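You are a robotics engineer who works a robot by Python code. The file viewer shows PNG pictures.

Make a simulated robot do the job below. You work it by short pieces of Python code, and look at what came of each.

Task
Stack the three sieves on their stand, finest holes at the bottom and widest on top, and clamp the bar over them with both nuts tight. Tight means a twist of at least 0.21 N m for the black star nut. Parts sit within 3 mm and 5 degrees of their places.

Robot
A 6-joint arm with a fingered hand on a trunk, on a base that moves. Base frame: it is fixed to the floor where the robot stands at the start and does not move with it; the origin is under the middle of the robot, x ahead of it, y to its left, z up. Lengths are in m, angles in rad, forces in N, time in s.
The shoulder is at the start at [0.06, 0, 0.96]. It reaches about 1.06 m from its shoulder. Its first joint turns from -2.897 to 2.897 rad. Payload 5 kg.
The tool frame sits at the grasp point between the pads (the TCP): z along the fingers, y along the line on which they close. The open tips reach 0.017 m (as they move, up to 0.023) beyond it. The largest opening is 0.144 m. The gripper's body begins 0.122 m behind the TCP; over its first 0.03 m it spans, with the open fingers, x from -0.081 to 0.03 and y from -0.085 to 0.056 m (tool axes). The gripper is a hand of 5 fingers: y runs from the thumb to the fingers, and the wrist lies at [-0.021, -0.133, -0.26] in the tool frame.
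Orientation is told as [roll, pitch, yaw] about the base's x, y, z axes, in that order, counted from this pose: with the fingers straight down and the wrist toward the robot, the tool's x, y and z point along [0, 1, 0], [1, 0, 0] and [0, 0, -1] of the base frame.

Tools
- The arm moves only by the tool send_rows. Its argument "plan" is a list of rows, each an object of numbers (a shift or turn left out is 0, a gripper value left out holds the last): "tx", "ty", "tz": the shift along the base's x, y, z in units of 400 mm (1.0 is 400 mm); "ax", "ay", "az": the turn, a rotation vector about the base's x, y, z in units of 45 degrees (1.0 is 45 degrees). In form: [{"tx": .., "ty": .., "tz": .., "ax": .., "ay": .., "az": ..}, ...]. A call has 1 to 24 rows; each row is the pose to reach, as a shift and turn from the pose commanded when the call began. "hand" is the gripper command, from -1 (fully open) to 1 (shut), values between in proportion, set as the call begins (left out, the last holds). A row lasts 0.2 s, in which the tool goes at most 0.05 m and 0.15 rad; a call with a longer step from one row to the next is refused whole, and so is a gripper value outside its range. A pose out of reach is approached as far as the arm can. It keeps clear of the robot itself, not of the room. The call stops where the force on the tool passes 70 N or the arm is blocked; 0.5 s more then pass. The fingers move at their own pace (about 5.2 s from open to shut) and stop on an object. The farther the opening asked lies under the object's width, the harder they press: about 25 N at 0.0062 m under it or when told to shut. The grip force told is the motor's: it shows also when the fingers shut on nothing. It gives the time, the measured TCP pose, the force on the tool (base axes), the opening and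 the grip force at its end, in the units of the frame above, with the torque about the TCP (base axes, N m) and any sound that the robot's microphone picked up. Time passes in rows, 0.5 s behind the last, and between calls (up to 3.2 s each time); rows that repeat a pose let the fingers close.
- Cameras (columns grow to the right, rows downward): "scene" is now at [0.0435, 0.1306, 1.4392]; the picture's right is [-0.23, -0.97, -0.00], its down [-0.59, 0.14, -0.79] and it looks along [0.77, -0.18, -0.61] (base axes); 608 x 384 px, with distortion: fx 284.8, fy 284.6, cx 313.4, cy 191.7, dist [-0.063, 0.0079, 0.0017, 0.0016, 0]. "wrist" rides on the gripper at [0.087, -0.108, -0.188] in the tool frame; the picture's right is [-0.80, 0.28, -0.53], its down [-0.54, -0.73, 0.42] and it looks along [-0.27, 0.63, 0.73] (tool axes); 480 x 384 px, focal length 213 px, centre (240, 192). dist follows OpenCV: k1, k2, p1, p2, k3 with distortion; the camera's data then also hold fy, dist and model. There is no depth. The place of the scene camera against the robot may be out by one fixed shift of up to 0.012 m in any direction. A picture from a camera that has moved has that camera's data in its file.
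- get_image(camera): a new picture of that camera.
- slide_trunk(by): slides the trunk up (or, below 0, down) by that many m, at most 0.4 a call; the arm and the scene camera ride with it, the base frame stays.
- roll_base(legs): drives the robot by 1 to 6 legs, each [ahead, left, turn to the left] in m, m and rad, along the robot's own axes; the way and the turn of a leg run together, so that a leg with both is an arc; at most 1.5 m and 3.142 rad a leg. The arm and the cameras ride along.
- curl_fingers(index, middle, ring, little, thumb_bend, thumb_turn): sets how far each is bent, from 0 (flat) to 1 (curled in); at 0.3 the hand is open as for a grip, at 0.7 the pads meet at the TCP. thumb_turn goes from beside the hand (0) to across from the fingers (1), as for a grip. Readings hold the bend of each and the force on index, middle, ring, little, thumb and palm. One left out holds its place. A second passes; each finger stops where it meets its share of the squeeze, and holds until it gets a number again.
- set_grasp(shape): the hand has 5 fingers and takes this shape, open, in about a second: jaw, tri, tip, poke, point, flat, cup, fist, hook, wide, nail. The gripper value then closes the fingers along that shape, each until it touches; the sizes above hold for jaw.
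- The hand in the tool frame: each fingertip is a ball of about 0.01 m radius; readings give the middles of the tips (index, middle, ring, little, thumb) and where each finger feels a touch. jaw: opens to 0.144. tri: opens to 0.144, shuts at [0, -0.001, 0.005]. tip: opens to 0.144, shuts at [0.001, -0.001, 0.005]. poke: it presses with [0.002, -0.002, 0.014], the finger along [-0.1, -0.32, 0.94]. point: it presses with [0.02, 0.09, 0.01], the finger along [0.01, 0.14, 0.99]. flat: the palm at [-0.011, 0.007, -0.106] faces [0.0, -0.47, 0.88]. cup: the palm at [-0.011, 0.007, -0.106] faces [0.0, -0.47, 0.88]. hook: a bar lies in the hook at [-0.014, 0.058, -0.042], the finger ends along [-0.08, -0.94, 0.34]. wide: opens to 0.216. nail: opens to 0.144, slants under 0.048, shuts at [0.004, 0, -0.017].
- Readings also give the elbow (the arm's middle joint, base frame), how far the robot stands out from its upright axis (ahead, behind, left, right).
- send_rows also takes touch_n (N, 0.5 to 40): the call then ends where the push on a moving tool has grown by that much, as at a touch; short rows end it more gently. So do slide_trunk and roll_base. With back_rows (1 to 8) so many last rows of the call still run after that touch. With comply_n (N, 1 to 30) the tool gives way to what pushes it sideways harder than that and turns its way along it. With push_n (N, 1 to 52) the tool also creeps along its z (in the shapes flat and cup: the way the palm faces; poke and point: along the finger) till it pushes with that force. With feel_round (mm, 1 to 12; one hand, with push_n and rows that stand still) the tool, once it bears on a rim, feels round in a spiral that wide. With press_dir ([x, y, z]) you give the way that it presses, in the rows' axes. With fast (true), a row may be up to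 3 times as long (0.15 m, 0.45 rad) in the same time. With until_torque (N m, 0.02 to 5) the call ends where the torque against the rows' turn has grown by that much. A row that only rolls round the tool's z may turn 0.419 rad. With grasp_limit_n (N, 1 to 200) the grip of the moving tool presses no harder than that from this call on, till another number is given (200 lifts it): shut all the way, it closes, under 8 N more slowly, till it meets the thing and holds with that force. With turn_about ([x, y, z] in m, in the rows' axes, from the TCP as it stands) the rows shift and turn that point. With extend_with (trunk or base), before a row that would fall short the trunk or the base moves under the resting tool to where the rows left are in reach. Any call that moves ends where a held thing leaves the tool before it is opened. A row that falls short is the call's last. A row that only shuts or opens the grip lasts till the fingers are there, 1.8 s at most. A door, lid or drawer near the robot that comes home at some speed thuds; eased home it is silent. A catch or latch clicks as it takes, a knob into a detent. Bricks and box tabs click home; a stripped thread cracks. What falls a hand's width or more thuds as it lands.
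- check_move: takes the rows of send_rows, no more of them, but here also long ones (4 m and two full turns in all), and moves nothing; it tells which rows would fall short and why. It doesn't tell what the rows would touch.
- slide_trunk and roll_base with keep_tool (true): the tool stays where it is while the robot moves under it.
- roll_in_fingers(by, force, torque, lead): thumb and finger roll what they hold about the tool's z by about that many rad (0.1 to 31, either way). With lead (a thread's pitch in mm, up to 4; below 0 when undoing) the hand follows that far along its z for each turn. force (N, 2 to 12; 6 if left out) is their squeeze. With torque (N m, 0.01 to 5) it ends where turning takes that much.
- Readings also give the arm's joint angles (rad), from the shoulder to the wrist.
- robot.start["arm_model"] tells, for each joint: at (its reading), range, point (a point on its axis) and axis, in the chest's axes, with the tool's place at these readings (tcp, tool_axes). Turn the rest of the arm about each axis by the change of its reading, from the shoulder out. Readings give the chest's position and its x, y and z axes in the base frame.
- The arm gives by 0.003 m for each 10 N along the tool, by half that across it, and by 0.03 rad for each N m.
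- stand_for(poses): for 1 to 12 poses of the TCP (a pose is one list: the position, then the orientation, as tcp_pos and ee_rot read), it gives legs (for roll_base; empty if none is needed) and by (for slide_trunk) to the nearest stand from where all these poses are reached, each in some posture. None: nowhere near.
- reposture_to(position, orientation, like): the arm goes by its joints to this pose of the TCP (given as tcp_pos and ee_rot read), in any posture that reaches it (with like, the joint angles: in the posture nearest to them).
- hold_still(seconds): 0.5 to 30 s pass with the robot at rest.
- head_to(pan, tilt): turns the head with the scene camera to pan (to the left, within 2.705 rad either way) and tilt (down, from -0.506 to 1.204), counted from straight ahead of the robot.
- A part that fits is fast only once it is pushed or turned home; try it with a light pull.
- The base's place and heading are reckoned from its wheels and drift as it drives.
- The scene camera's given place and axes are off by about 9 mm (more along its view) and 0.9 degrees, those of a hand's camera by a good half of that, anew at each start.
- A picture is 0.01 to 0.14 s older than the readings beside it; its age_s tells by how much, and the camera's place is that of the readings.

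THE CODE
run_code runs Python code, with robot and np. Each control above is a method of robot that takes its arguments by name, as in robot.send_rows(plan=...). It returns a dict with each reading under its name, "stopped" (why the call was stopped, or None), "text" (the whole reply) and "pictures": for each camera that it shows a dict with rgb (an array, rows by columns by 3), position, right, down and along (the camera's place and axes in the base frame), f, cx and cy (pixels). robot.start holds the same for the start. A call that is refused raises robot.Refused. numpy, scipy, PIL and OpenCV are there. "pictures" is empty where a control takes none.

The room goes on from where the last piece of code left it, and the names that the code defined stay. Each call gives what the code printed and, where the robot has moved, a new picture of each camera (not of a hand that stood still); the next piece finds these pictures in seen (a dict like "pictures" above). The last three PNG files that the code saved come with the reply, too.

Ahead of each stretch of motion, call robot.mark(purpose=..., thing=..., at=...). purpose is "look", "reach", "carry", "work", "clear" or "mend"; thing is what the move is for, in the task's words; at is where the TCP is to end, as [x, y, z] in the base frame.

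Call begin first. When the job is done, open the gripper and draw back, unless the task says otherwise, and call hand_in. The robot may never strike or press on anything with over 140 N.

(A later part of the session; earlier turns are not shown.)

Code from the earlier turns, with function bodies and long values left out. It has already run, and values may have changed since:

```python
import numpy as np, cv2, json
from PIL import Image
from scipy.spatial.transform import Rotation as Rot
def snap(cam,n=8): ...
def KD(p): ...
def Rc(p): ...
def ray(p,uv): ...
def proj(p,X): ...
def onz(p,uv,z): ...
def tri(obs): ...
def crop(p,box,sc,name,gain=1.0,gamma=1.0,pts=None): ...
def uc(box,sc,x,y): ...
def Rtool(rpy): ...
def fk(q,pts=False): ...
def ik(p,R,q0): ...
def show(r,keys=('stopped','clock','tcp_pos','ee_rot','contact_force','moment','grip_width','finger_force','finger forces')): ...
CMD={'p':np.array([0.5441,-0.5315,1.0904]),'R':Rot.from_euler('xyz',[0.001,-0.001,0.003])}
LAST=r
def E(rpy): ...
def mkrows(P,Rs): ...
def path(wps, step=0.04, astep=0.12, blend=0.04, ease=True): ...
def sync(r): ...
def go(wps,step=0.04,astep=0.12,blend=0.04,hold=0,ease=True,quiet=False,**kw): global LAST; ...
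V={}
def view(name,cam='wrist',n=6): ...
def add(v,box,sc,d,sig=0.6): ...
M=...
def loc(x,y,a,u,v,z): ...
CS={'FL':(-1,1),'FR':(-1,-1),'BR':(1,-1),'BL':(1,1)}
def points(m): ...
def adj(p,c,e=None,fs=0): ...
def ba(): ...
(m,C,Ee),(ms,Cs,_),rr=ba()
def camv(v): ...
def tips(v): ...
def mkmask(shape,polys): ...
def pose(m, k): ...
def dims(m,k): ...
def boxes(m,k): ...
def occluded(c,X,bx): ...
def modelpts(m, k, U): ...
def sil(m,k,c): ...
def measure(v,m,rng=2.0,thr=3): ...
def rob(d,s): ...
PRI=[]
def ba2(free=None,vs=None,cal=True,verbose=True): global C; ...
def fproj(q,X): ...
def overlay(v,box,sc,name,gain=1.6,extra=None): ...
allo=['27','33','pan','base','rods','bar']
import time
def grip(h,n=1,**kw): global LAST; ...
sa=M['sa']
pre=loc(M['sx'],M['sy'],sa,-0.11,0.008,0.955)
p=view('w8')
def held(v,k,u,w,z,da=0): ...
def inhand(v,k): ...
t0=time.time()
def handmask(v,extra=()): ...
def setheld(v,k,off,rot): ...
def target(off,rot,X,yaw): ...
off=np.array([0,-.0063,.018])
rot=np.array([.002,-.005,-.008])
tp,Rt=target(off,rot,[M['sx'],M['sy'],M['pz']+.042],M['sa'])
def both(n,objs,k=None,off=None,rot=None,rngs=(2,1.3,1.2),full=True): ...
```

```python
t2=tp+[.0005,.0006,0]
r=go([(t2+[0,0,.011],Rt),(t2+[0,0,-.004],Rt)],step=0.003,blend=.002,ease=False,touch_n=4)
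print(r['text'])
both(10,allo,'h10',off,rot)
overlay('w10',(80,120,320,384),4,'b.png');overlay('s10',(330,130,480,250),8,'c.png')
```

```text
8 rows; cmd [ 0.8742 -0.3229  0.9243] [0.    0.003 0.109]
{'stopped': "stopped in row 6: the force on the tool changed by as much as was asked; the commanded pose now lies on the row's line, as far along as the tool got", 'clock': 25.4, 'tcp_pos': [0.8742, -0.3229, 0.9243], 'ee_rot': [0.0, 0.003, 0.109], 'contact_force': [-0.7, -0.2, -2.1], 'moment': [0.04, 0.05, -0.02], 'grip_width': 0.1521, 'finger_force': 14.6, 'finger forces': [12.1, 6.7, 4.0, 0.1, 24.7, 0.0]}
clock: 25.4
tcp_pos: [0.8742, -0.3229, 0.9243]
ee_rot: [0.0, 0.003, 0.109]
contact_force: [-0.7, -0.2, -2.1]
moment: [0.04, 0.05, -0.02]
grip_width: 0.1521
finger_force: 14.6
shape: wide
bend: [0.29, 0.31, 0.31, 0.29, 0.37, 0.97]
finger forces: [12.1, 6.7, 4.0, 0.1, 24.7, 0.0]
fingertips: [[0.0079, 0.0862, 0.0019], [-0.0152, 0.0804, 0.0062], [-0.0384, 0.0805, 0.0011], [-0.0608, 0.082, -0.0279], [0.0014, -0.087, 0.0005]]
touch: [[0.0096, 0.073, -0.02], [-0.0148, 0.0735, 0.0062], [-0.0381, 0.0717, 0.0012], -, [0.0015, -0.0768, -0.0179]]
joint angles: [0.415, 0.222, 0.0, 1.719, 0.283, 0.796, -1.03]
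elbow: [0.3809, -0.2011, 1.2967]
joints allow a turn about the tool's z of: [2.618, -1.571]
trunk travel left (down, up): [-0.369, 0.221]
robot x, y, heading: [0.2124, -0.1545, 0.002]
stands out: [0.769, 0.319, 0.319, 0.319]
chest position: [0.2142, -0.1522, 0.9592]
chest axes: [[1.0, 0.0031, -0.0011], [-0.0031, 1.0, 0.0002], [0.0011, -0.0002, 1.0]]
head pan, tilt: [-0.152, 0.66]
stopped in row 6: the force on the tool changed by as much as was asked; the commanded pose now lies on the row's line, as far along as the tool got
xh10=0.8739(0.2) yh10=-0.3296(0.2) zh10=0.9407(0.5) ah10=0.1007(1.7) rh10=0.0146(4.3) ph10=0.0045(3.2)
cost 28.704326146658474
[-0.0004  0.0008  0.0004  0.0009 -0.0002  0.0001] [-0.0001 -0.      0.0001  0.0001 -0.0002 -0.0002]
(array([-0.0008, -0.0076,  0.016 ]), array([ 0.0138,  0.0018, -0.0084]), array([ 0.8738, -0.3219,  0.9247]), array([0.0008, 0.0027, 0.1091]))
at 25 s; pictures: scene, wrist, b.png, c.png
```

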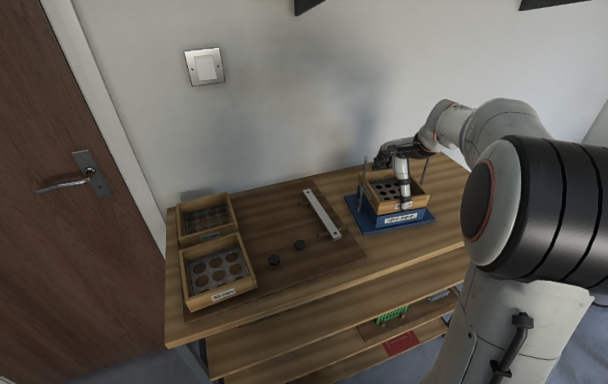

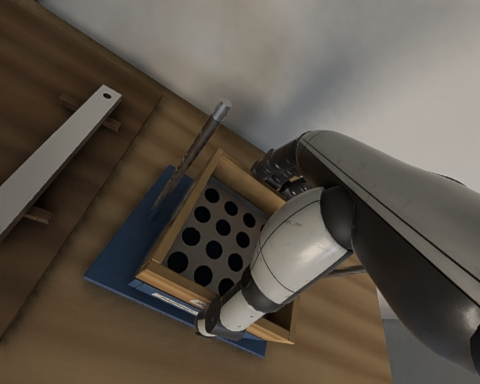

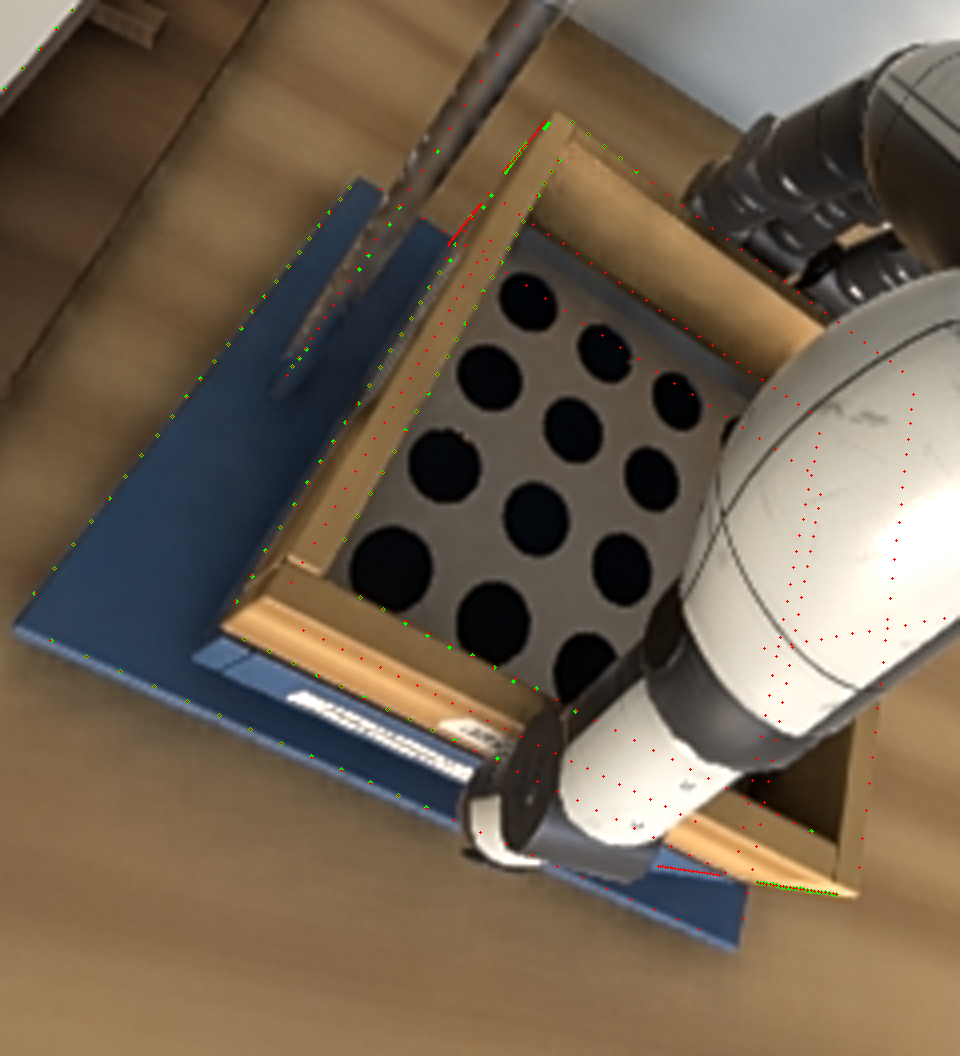

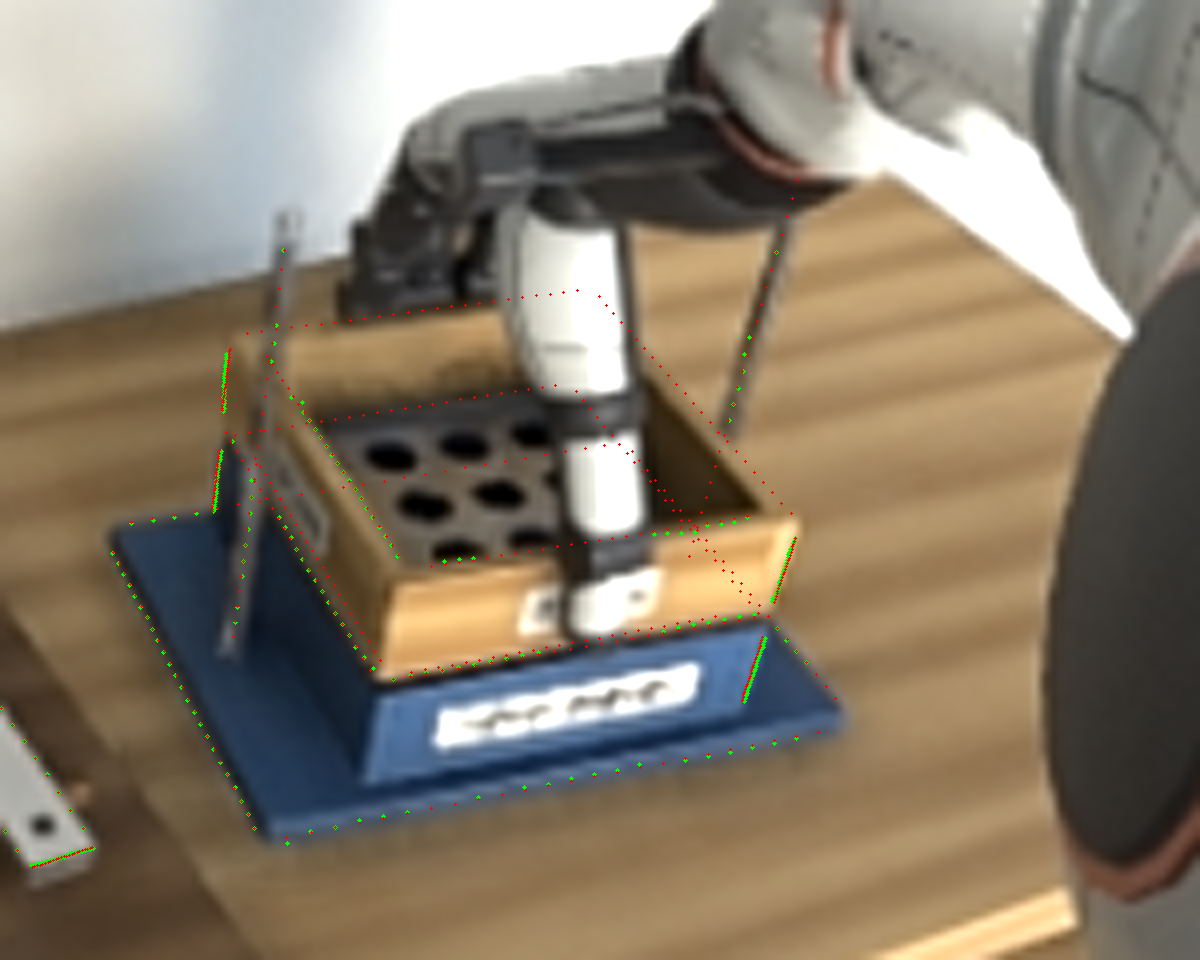

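```python
CMD['p'][:2]=t2[:2];CMD['R']=Rt
r=go([(t2+[0,0,-.004],Rt)],step=0.002,ease=False,touch_n=5)
both(11,allo,'h11',off,rot)
crop(V['w11'],(80,120,320,384),4,'b.png',1.6);crop(V['s11'],(330,130,480,250),8,'c.png',1.6)
```

```text
6 rows; cmd [ 0.8724 -0.322   0.9221] [0.001 0.001 0.111]
{'stopped': "stopped in row 4: the force on the tool changed by as much as was asked; the commanded pose now lies on the row's line, as far along as the tool got", 'clock': 26.7, 'tcp_pos': [0.8724, -0.322, 0.9221], 'ee_rot': [0.001, 0.001, 0.111], 'contact_force': [-1.2, -1.9, -0.7], 'moment': [0.04, 0.02, 0.01], 'grip_width': 0.1521, 'finger_force': 15.2, 'finger forces': [13.4, 6.7, 3.7, 0.0, 25.9, 0.1]}
xh11=0.8739(0.2) yh11=-0.3294(0.1) zh11=0.9406(0.5) ah11=0.1038(1.7) rh11=0.0130(4.1) ph11=0.0039(3.1)
cost 32.118817035869405
[-0.0003 -0.0002  0.001  -0.0018 -0.0009 -0.0007] [-0.0002 -0.      0.      0.0003 -0.0002 -0.0003]
(array([ 0.0009, -0.007 ,  0.0172]), array([ 0.0138,  0.0036, -0.0065]), array([ 0.8722, -0.3226,  0.9233]), array([-0.0008,  0.0003,  0.1103]))
at 27 s; pictures: scene, wrist, b.png, c.png
```

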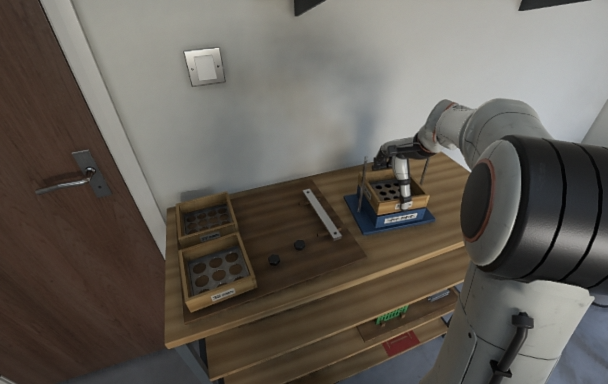

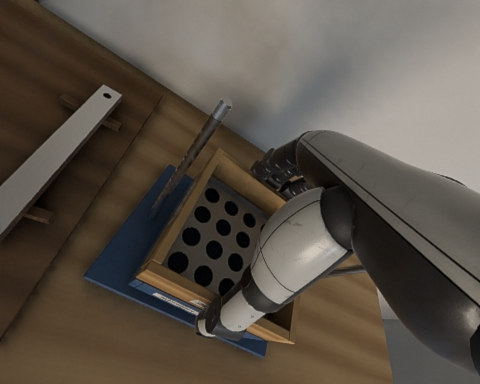

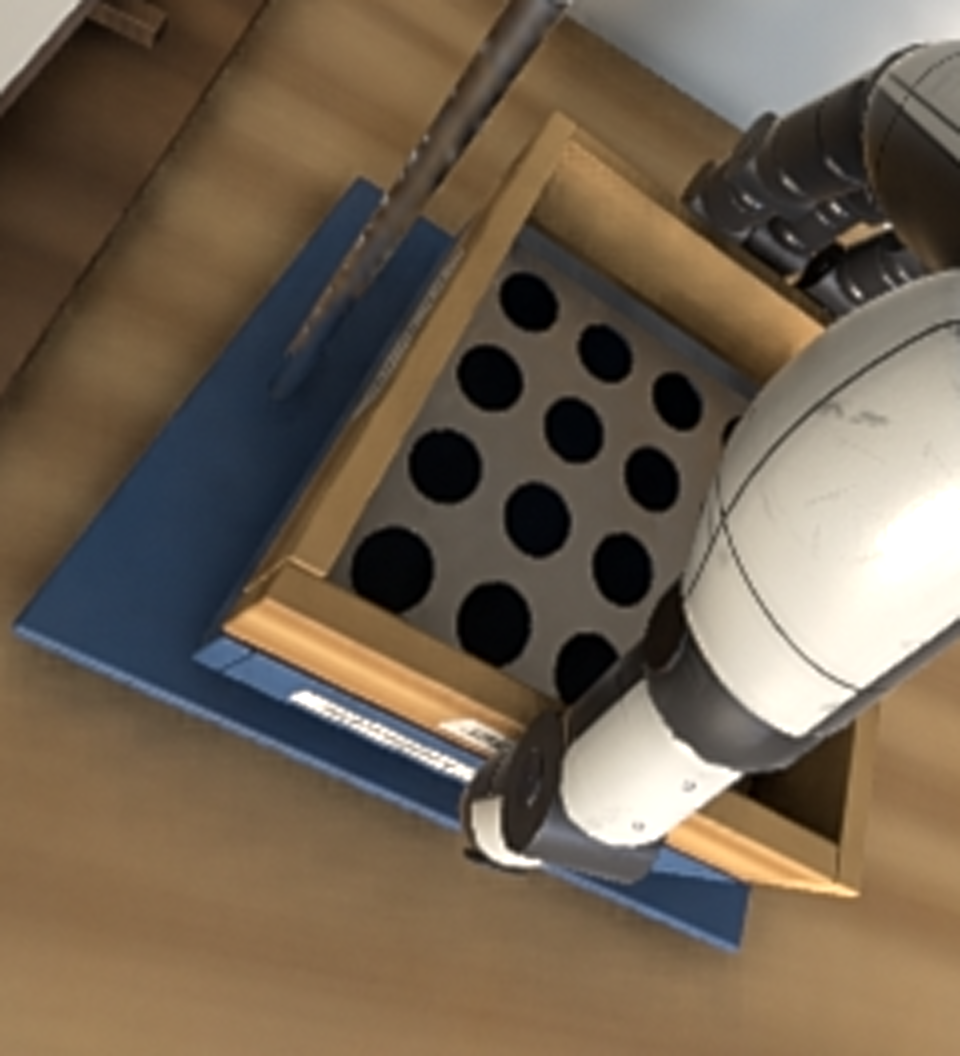

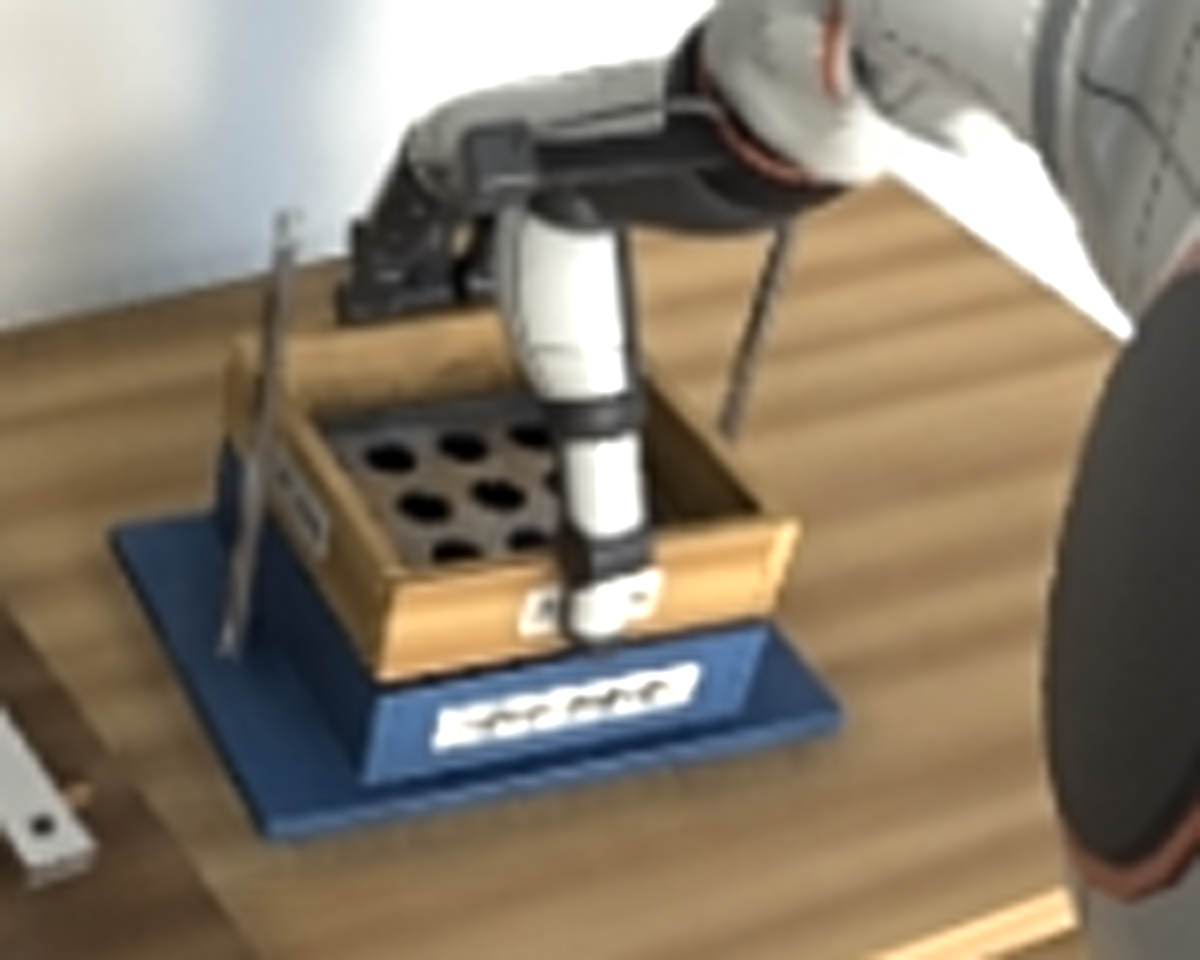

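```python
def rect(v,o,ex,ey,nx,ny,res,gain=1.8):
    q=camv(v);gx,gy=np.meshgrid(np.arange(nx)*res,np.arange(ny)*res)
    X=np.array(o)+gx.reshape(-1,1)*ex+gy.reshape(-1,1)*ey;uv=fproj(q,X).reshape(ny,nx,2).astype(np.float32)
    return np.clip(cv2.remap(V[v]['f32'],uv[...,0],uv[...,1],cv2.INTER_CUBIC)*gain,0,255).astype(np.uint8)
def cor(k,w,inn=0): return modelpts(M,k,np.array([(u,v,w,inn) for u,v in CS.values()],float))
q=camv('w11')
crop(V['w11'],(115,245,185,305),16,'a.png',1.8,pts=fproj(q,np.r_[cor('pan',0),cor('pan',1),cor('h11',1),cor('h11',0)]))
crop(V['w11'],(235,305,305,365),16,'b.png',1.8,pts=fproj(q,np.r_[cor('pan',0),cor('pan',1),cor('h11',1),cor('h11',0)]))
q=camv('w6')
L=[modelpts(M,'33',np.array([(1,t,w,1) for t in np.linspace(-1,1,40)],float)) for w in(0,1)]+[modelpts(M,'27',np.array([(1,t,w,1) for t in np.linspace(-1,1,20)]+[(t,1,w,1) for t in np.linspace(-1,1,20)],float)) for w in(0,1)]
crop(V['w6'],(0,30,220,260),6,'c.png',2.2,pts=fproj(q,np.concatenate(L)))
```

```text
at 27 s; pictures: a.png, b.png, c.png
```

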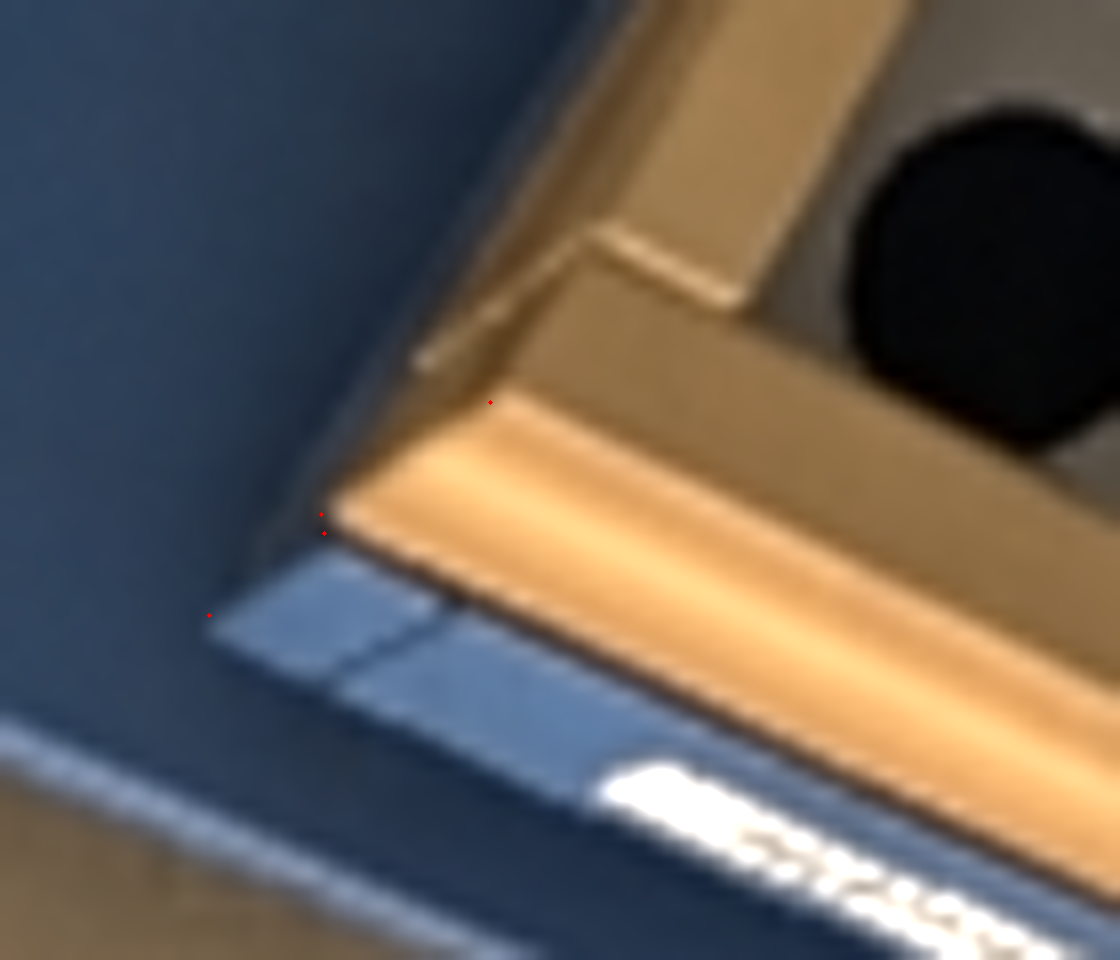

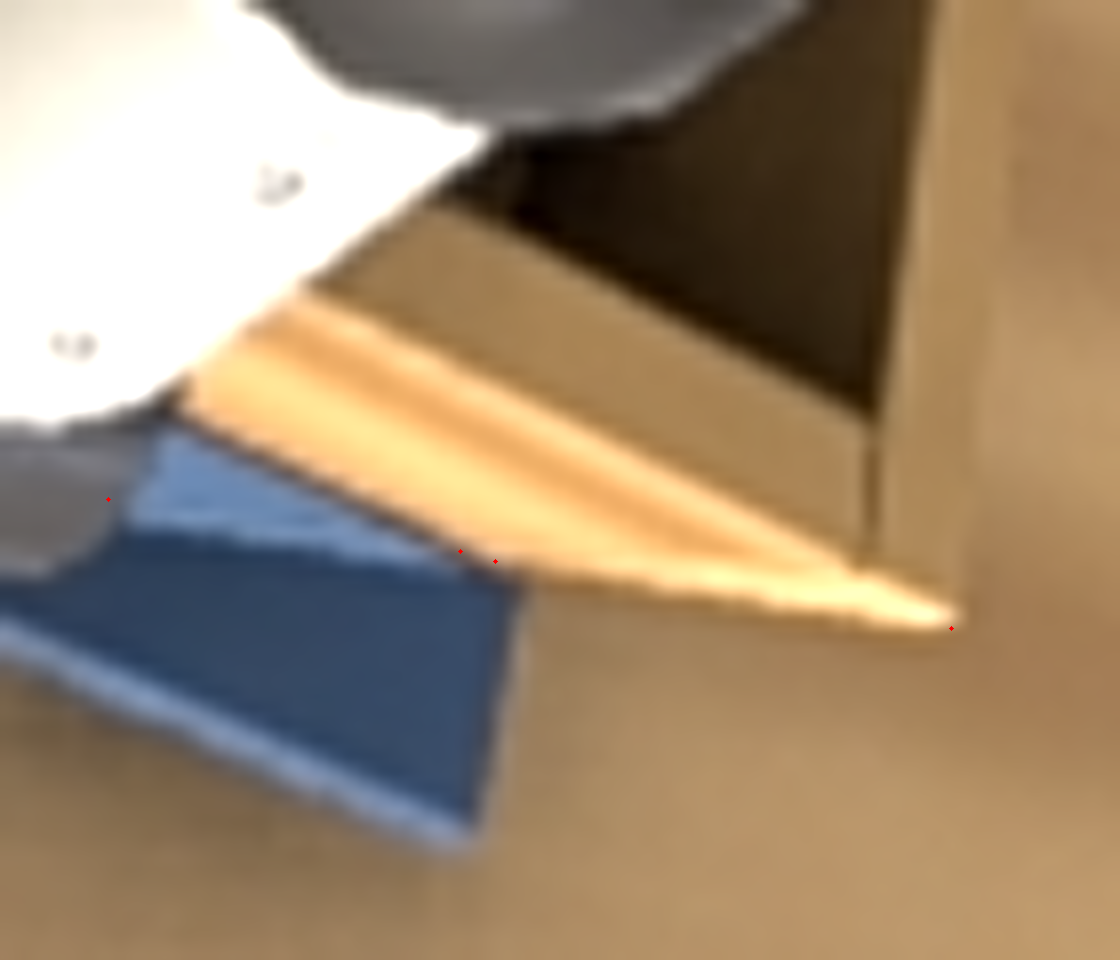

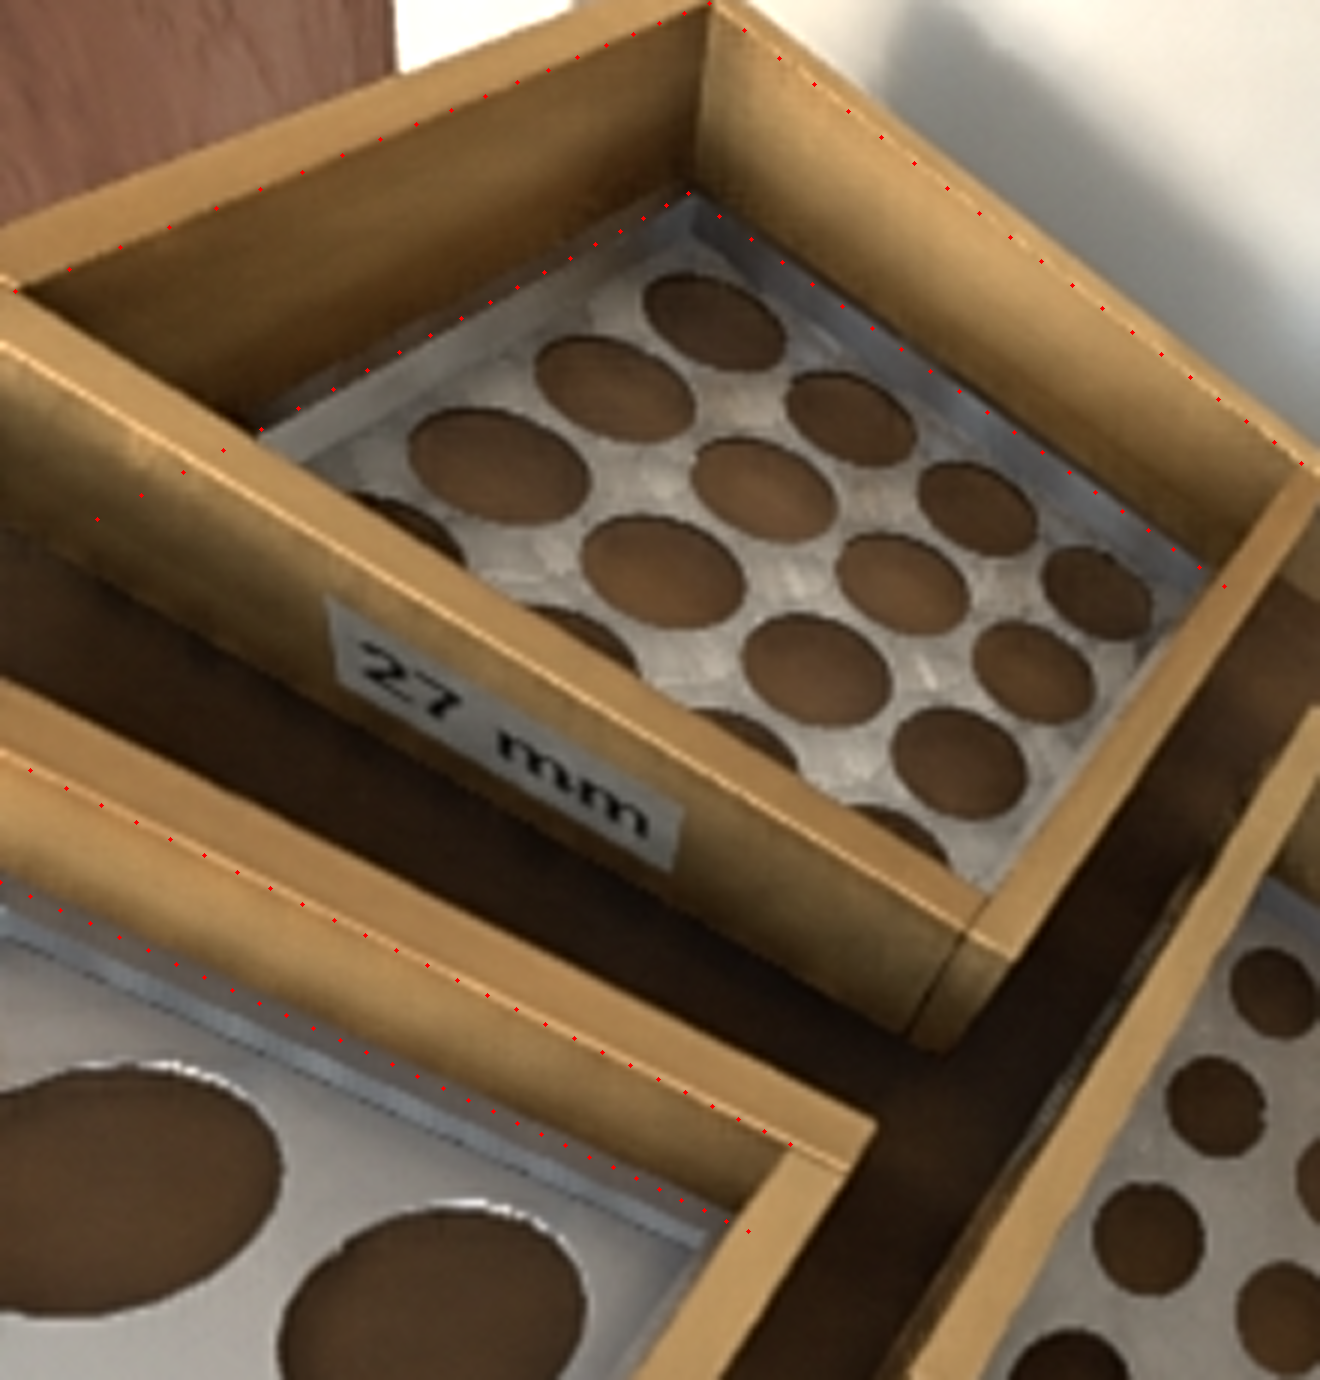

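```python
def T3(obs): return tri([(camv(v),uc(b,sc,*xy)) for v,b,sc,xy in obs])
print('hole27 BL',T3([('w6',(0,30),6,(714,321)),('w4',(0,0),3,(201,410)),('w3',(0,0),3,(180,309)),('w7',(0,50),3,(322,180))]))
print('hole27 BR',T3([('w6',(0,30),6,(1097,592)),('w4',(0,0),3,(416,531)),('w5',(0,50),3,(520,288)),('w7',(0,50),3,(485,286))]))
print('hole22 BL',T3([('w2',(0,0),3,(187,203)),('w3',(0,0),3,(458,463))]))
print('matFR',T3([('w1',(0,0),3,(210,374)),('w2',(0,0),3,(302,691)),('w3',(0,0),3,(581,1097)),('w8',(0,50),3,(262,584))]))
def mosaic(items,name,gain=1.6,cols=3):
    ims=[]
    for v,X,h,sc,pts in items:
        q=camv(v);u=fproj(q,np.array([X]))[0].round().astype(int);H,Wd=V[v]['f32'].shape[:2];u=np.clip(u,h,[Wd-h,H-h]);box=(u[0]-h,u[1]-h,u[0]+h,u[1]+h)
        crop(V[v],box,sc,'/tmp/t.png',gain,pts=fproj(q,np.array(pts)) if len(pts) else None);ims.append(np.array(Image.open('/tmp/t.png')));print(v,[int(b) for b in box],sc)
    while len(ims)%cols: ims.append(0*ims[0])
    Image.fromarray(np.vstack([np.hstack(ims[i:i+cols]) for i in range(0,len(ims),cols)])).save(name)
P=points(M)
mosaic([(v,P['rodL']-[0,0,.005],18,12,[P['rodL'],P['rodL']-[0,0,.01],P['rodL']-[0,0,.02]]) for v in('w1','w2','w8','w9','w11','s2')],'a.png',1.2)
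cb=cor('bar',0)
mosaic([(v,P['holeN'],22,10,np.r_[cb,cb-[0,0,.01]]) for v in('w1','w2','w8','w3','w0','s2')],'b.png',1.5)
```

```text
hole27 BL (array([0.9035, 0.2628, 0.8487]), [0.0004, 0.0005, 0.0009, 0.0001])
hole27 BR (array([0.9279, 0.1745, 0.8486]), [0.0001, 0.0001, 0.0003, 0.0004])
hole22 BL (array([0.9539, 0.0879, 0.8478]), [0.0001, 0.0001])
matFR (array([ 0.7012, -0.2147,  0.846 ]), [0.001, 0.0012, 0.0007, 0.0002])
w1 [127, 0, 163, 36] 12
w2 [173, 110, 209, 146] 12
w8 [223, 61, 259, 97] 12
w9 [191, 105, 227, 141] 12
w11 [204, 90, 240, 126] 12
s2 [347, 140, 383, 176] 12
w1 [39, 54, 83, 98] 10
w2 [73, 154, 117, 198] 10
w8 [62, 137, 106, 181] 10
w3 [168, 274, 212, 318] 10
w0 [157, 62, 201, 106] 10
s2 [312, 211, 356, 255] 10
at 27 s; pictures: a.png, t.png, b.png
```

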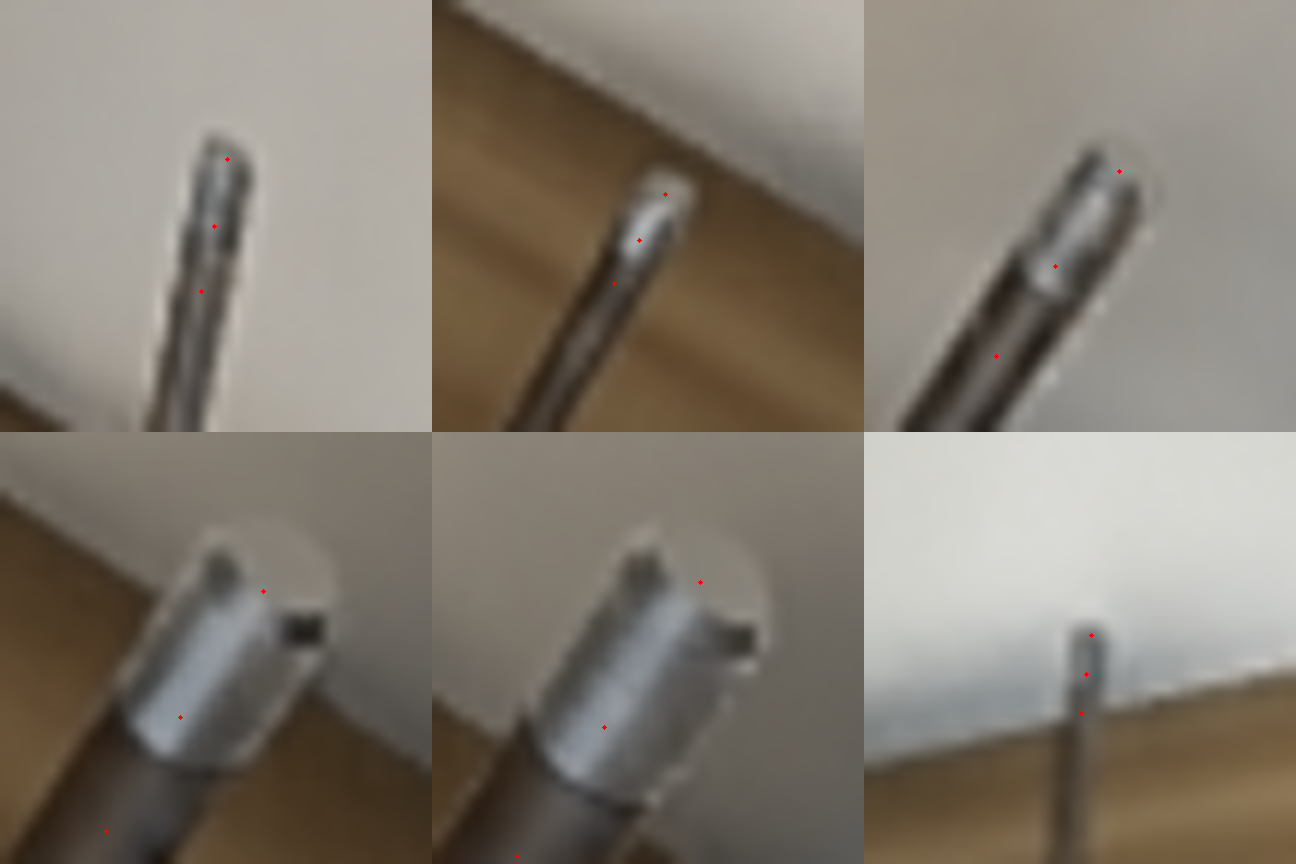

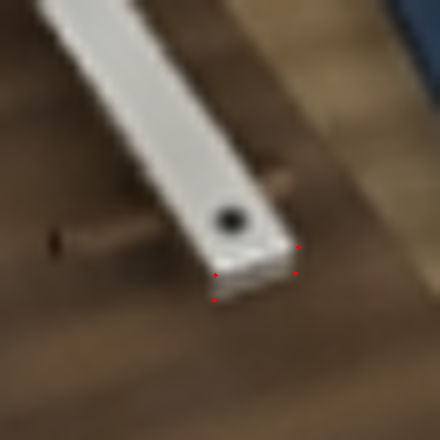

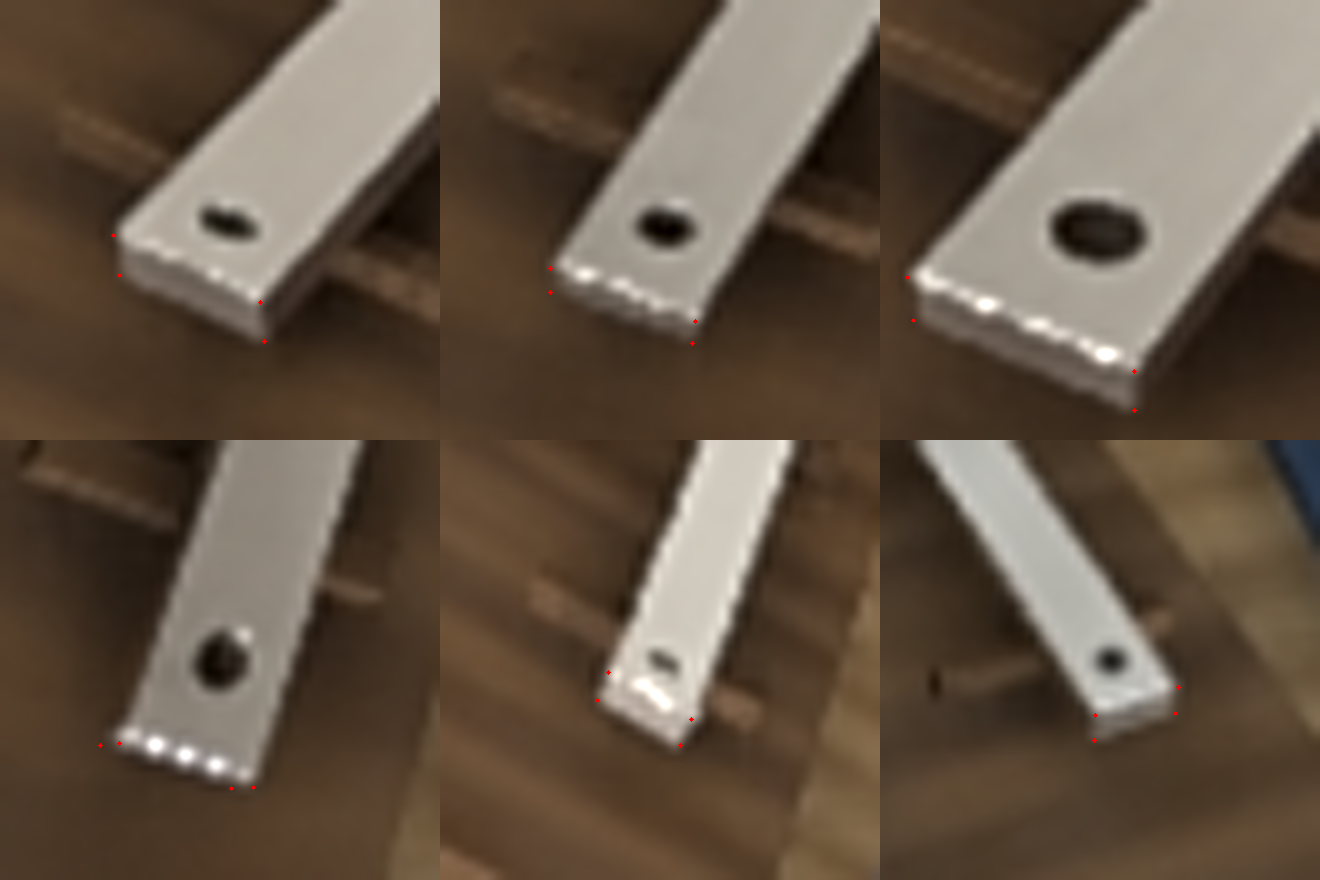

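```python
def still(n,**kw):
    global LAST
    r=robot.send_rows(plan=[{'tx':0.0}]*n,**kw);LAST=r;sync(r);show(r);print([l for l in r['text'].split('\n') if any(w in l for w in('touch','sound','mean','felt','feel','sank'))]);return r
r=still(6,push_n=7)
both(12,allo,'h12',off,rot)
crop(V['w12'],(80,120,320,384),4,'b.png',1.6);crop(V['s12'],(330,130,480,250),8,'c.png',1.6)
```

```text
{'stopped': None, 'clock': 28.1, 'tcp_pos': [0.8737, -0.3239, 0.9201], 'ee_rot': [0.003, 0.0, 0.109], 'contact_force': [-3.4, -5.4, 5.1], 'moment': [0.25, 0.08, 0.09], 'grip_width': 0.1522, 'finger_force': 15.0, 'finger forces': [14.0, 6.7, 4.0, 0.0, 27.8, 0.0]}
['mean force: [-1.71, -3.76, 2.46]', 'touch: [[0.0097, 0.0731, -0.0212], [-0.0147, 0.0723, 0.0058], [-0.0379, 0.0728, 0.0011], -, [0.0014, -0.0772, -0.0179]]']
xh12=0.8739(0.2) yh12=-0.3307(0.1) zh12=0.9393(0.5) ah12=0.1048(1.7) rh12=0.0359(4.0) ph12=0.0017(3.0)
cost 28.059946727100574
[-0.0011  0.0007  0.0001 -0.0018  0.0014 -0.    ] [-0.0001  0.      0.0001  0.0002 -0.0002 -0.0003]
(array([ 0.0007, -0.0073,  0.0191]), array([ 0.0345,  0.0001, -0.0042]), array([ 0.8724, -0.3235,  0.9202]), array([0.0013, 0.0015, 0.109 ]))
at 28 s; pictures: scene, wrist, b.png, c.png
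```

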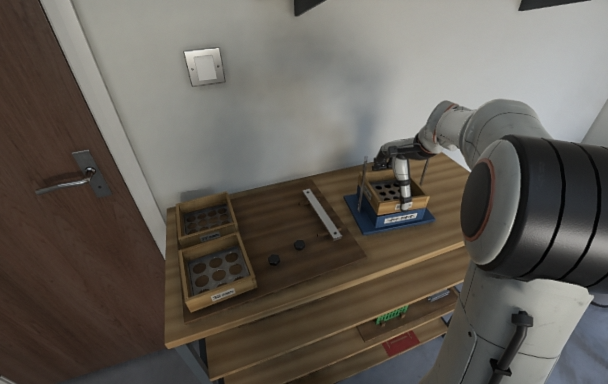

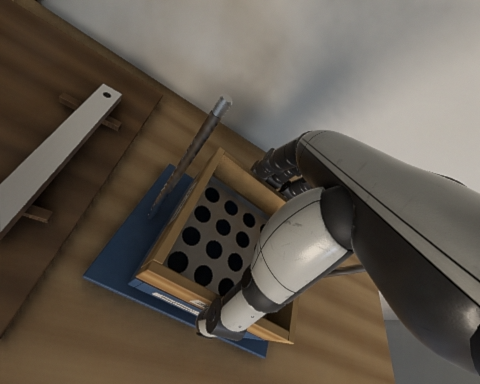

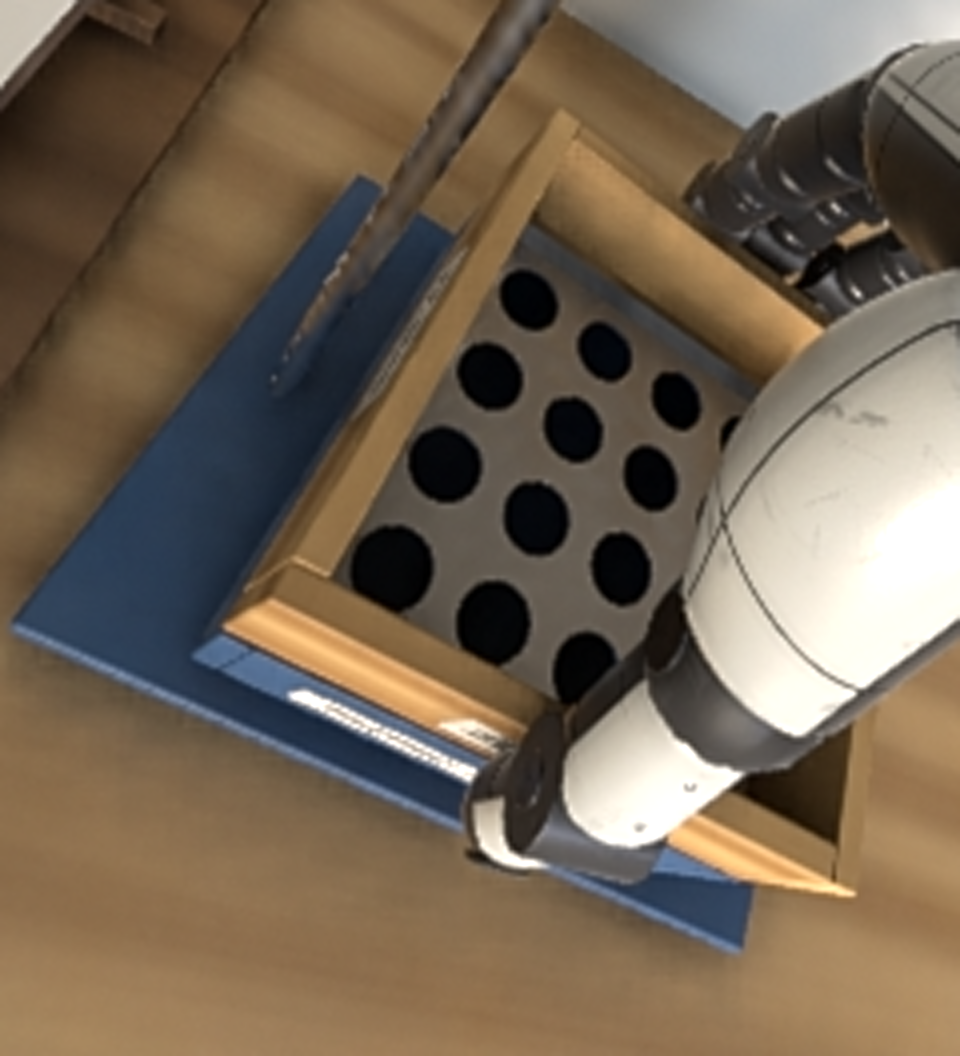

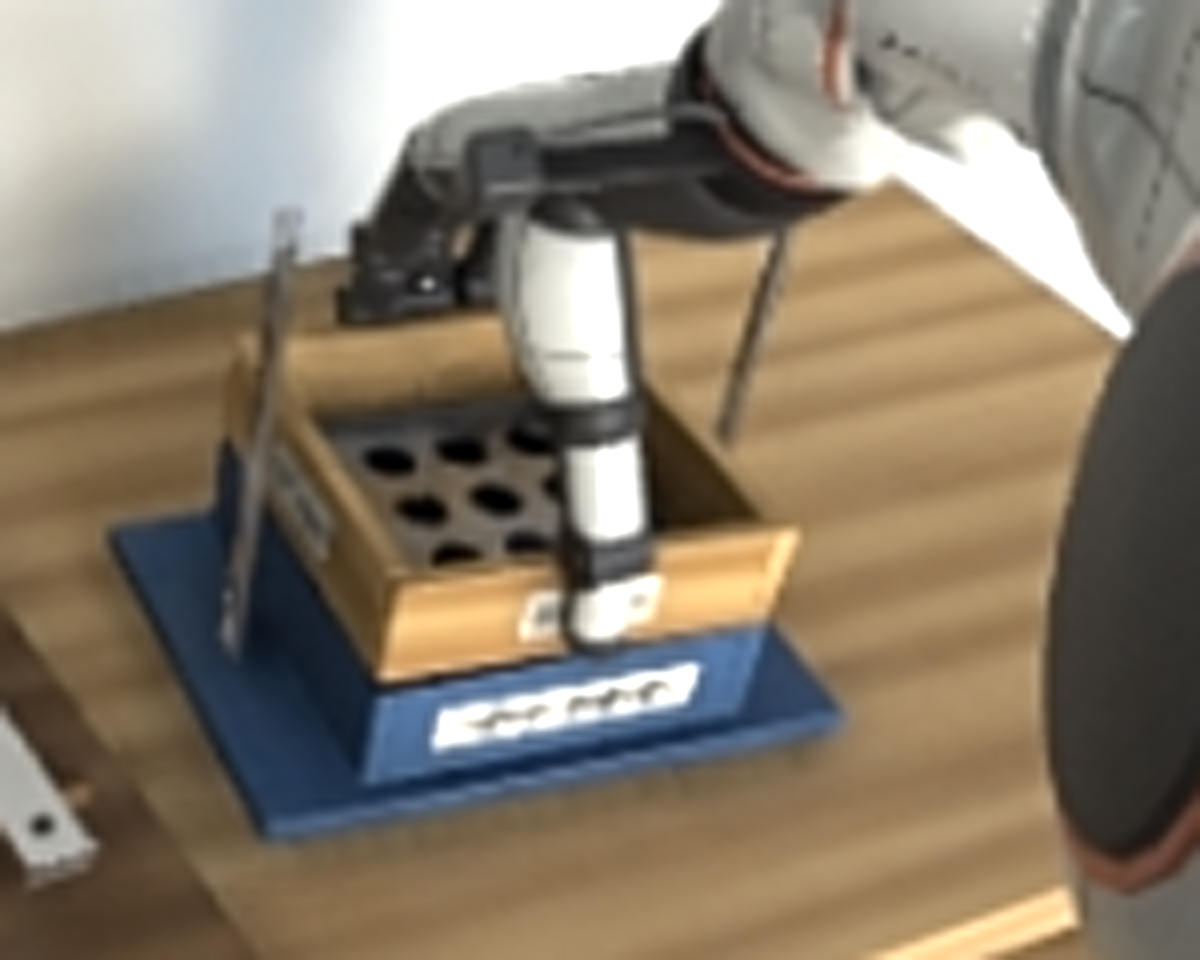

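```python
r=go([(CMD['p']+[-.0012,-.0022,0],CMD['R'])],step=0.001,ease=False,hold=3,push_n=4)
both(13,allo,'h13',off,rot)
crop(V['w13'],(80,120,320,384),4,'b.png',1.6);crop(V['s13'],(330,130,480,250),8,'c.png',1.6)
```

```text
6 rows; cmd [ 0.8721 -0.3242  0.9177] [-0.005  0.003  0.112]
{'stopped': None, 'clock': 29.5, 'tcp_pos': [0.8721, -0.3242, 0.9177], 'ee_rot': [-0.005, 0.003, 0.112], 'contact_force': [0.0, 0.5, -0.1], 'moment': [-0.04, -0.16, 0.01], 'grip_width': 0.1528, 'finger_force': 15.0, 'finger forces': [13.3, 6.2, 3.6, 0.0, 24.6, 0.0]}
xh13=0.8709(0.3) yh13=-0.3298(0.2) zh13=0.9392(0.5) ah13=0.1047(2.5) rh13=0.0072(4.2) ph13=0.0129(7.2)
cost 32.53432695284925
[-0.0011  0.0002  0.0003 -0.0014  0.0016 -0.0001] [-0.0002  0.      0.0001 -0.0001 -0.0001 -0.0002]
(array([-0.0005, -0.0057,  0.0212]), array([ 0.0135,  0.0081, -0.0071]), array([ 0.8706, -0.3242,  0.9179]), array([-0.0062,  0.0048,  0.1119]))
at 30 s; pictures: scene, wrist, b.png, c.png
```

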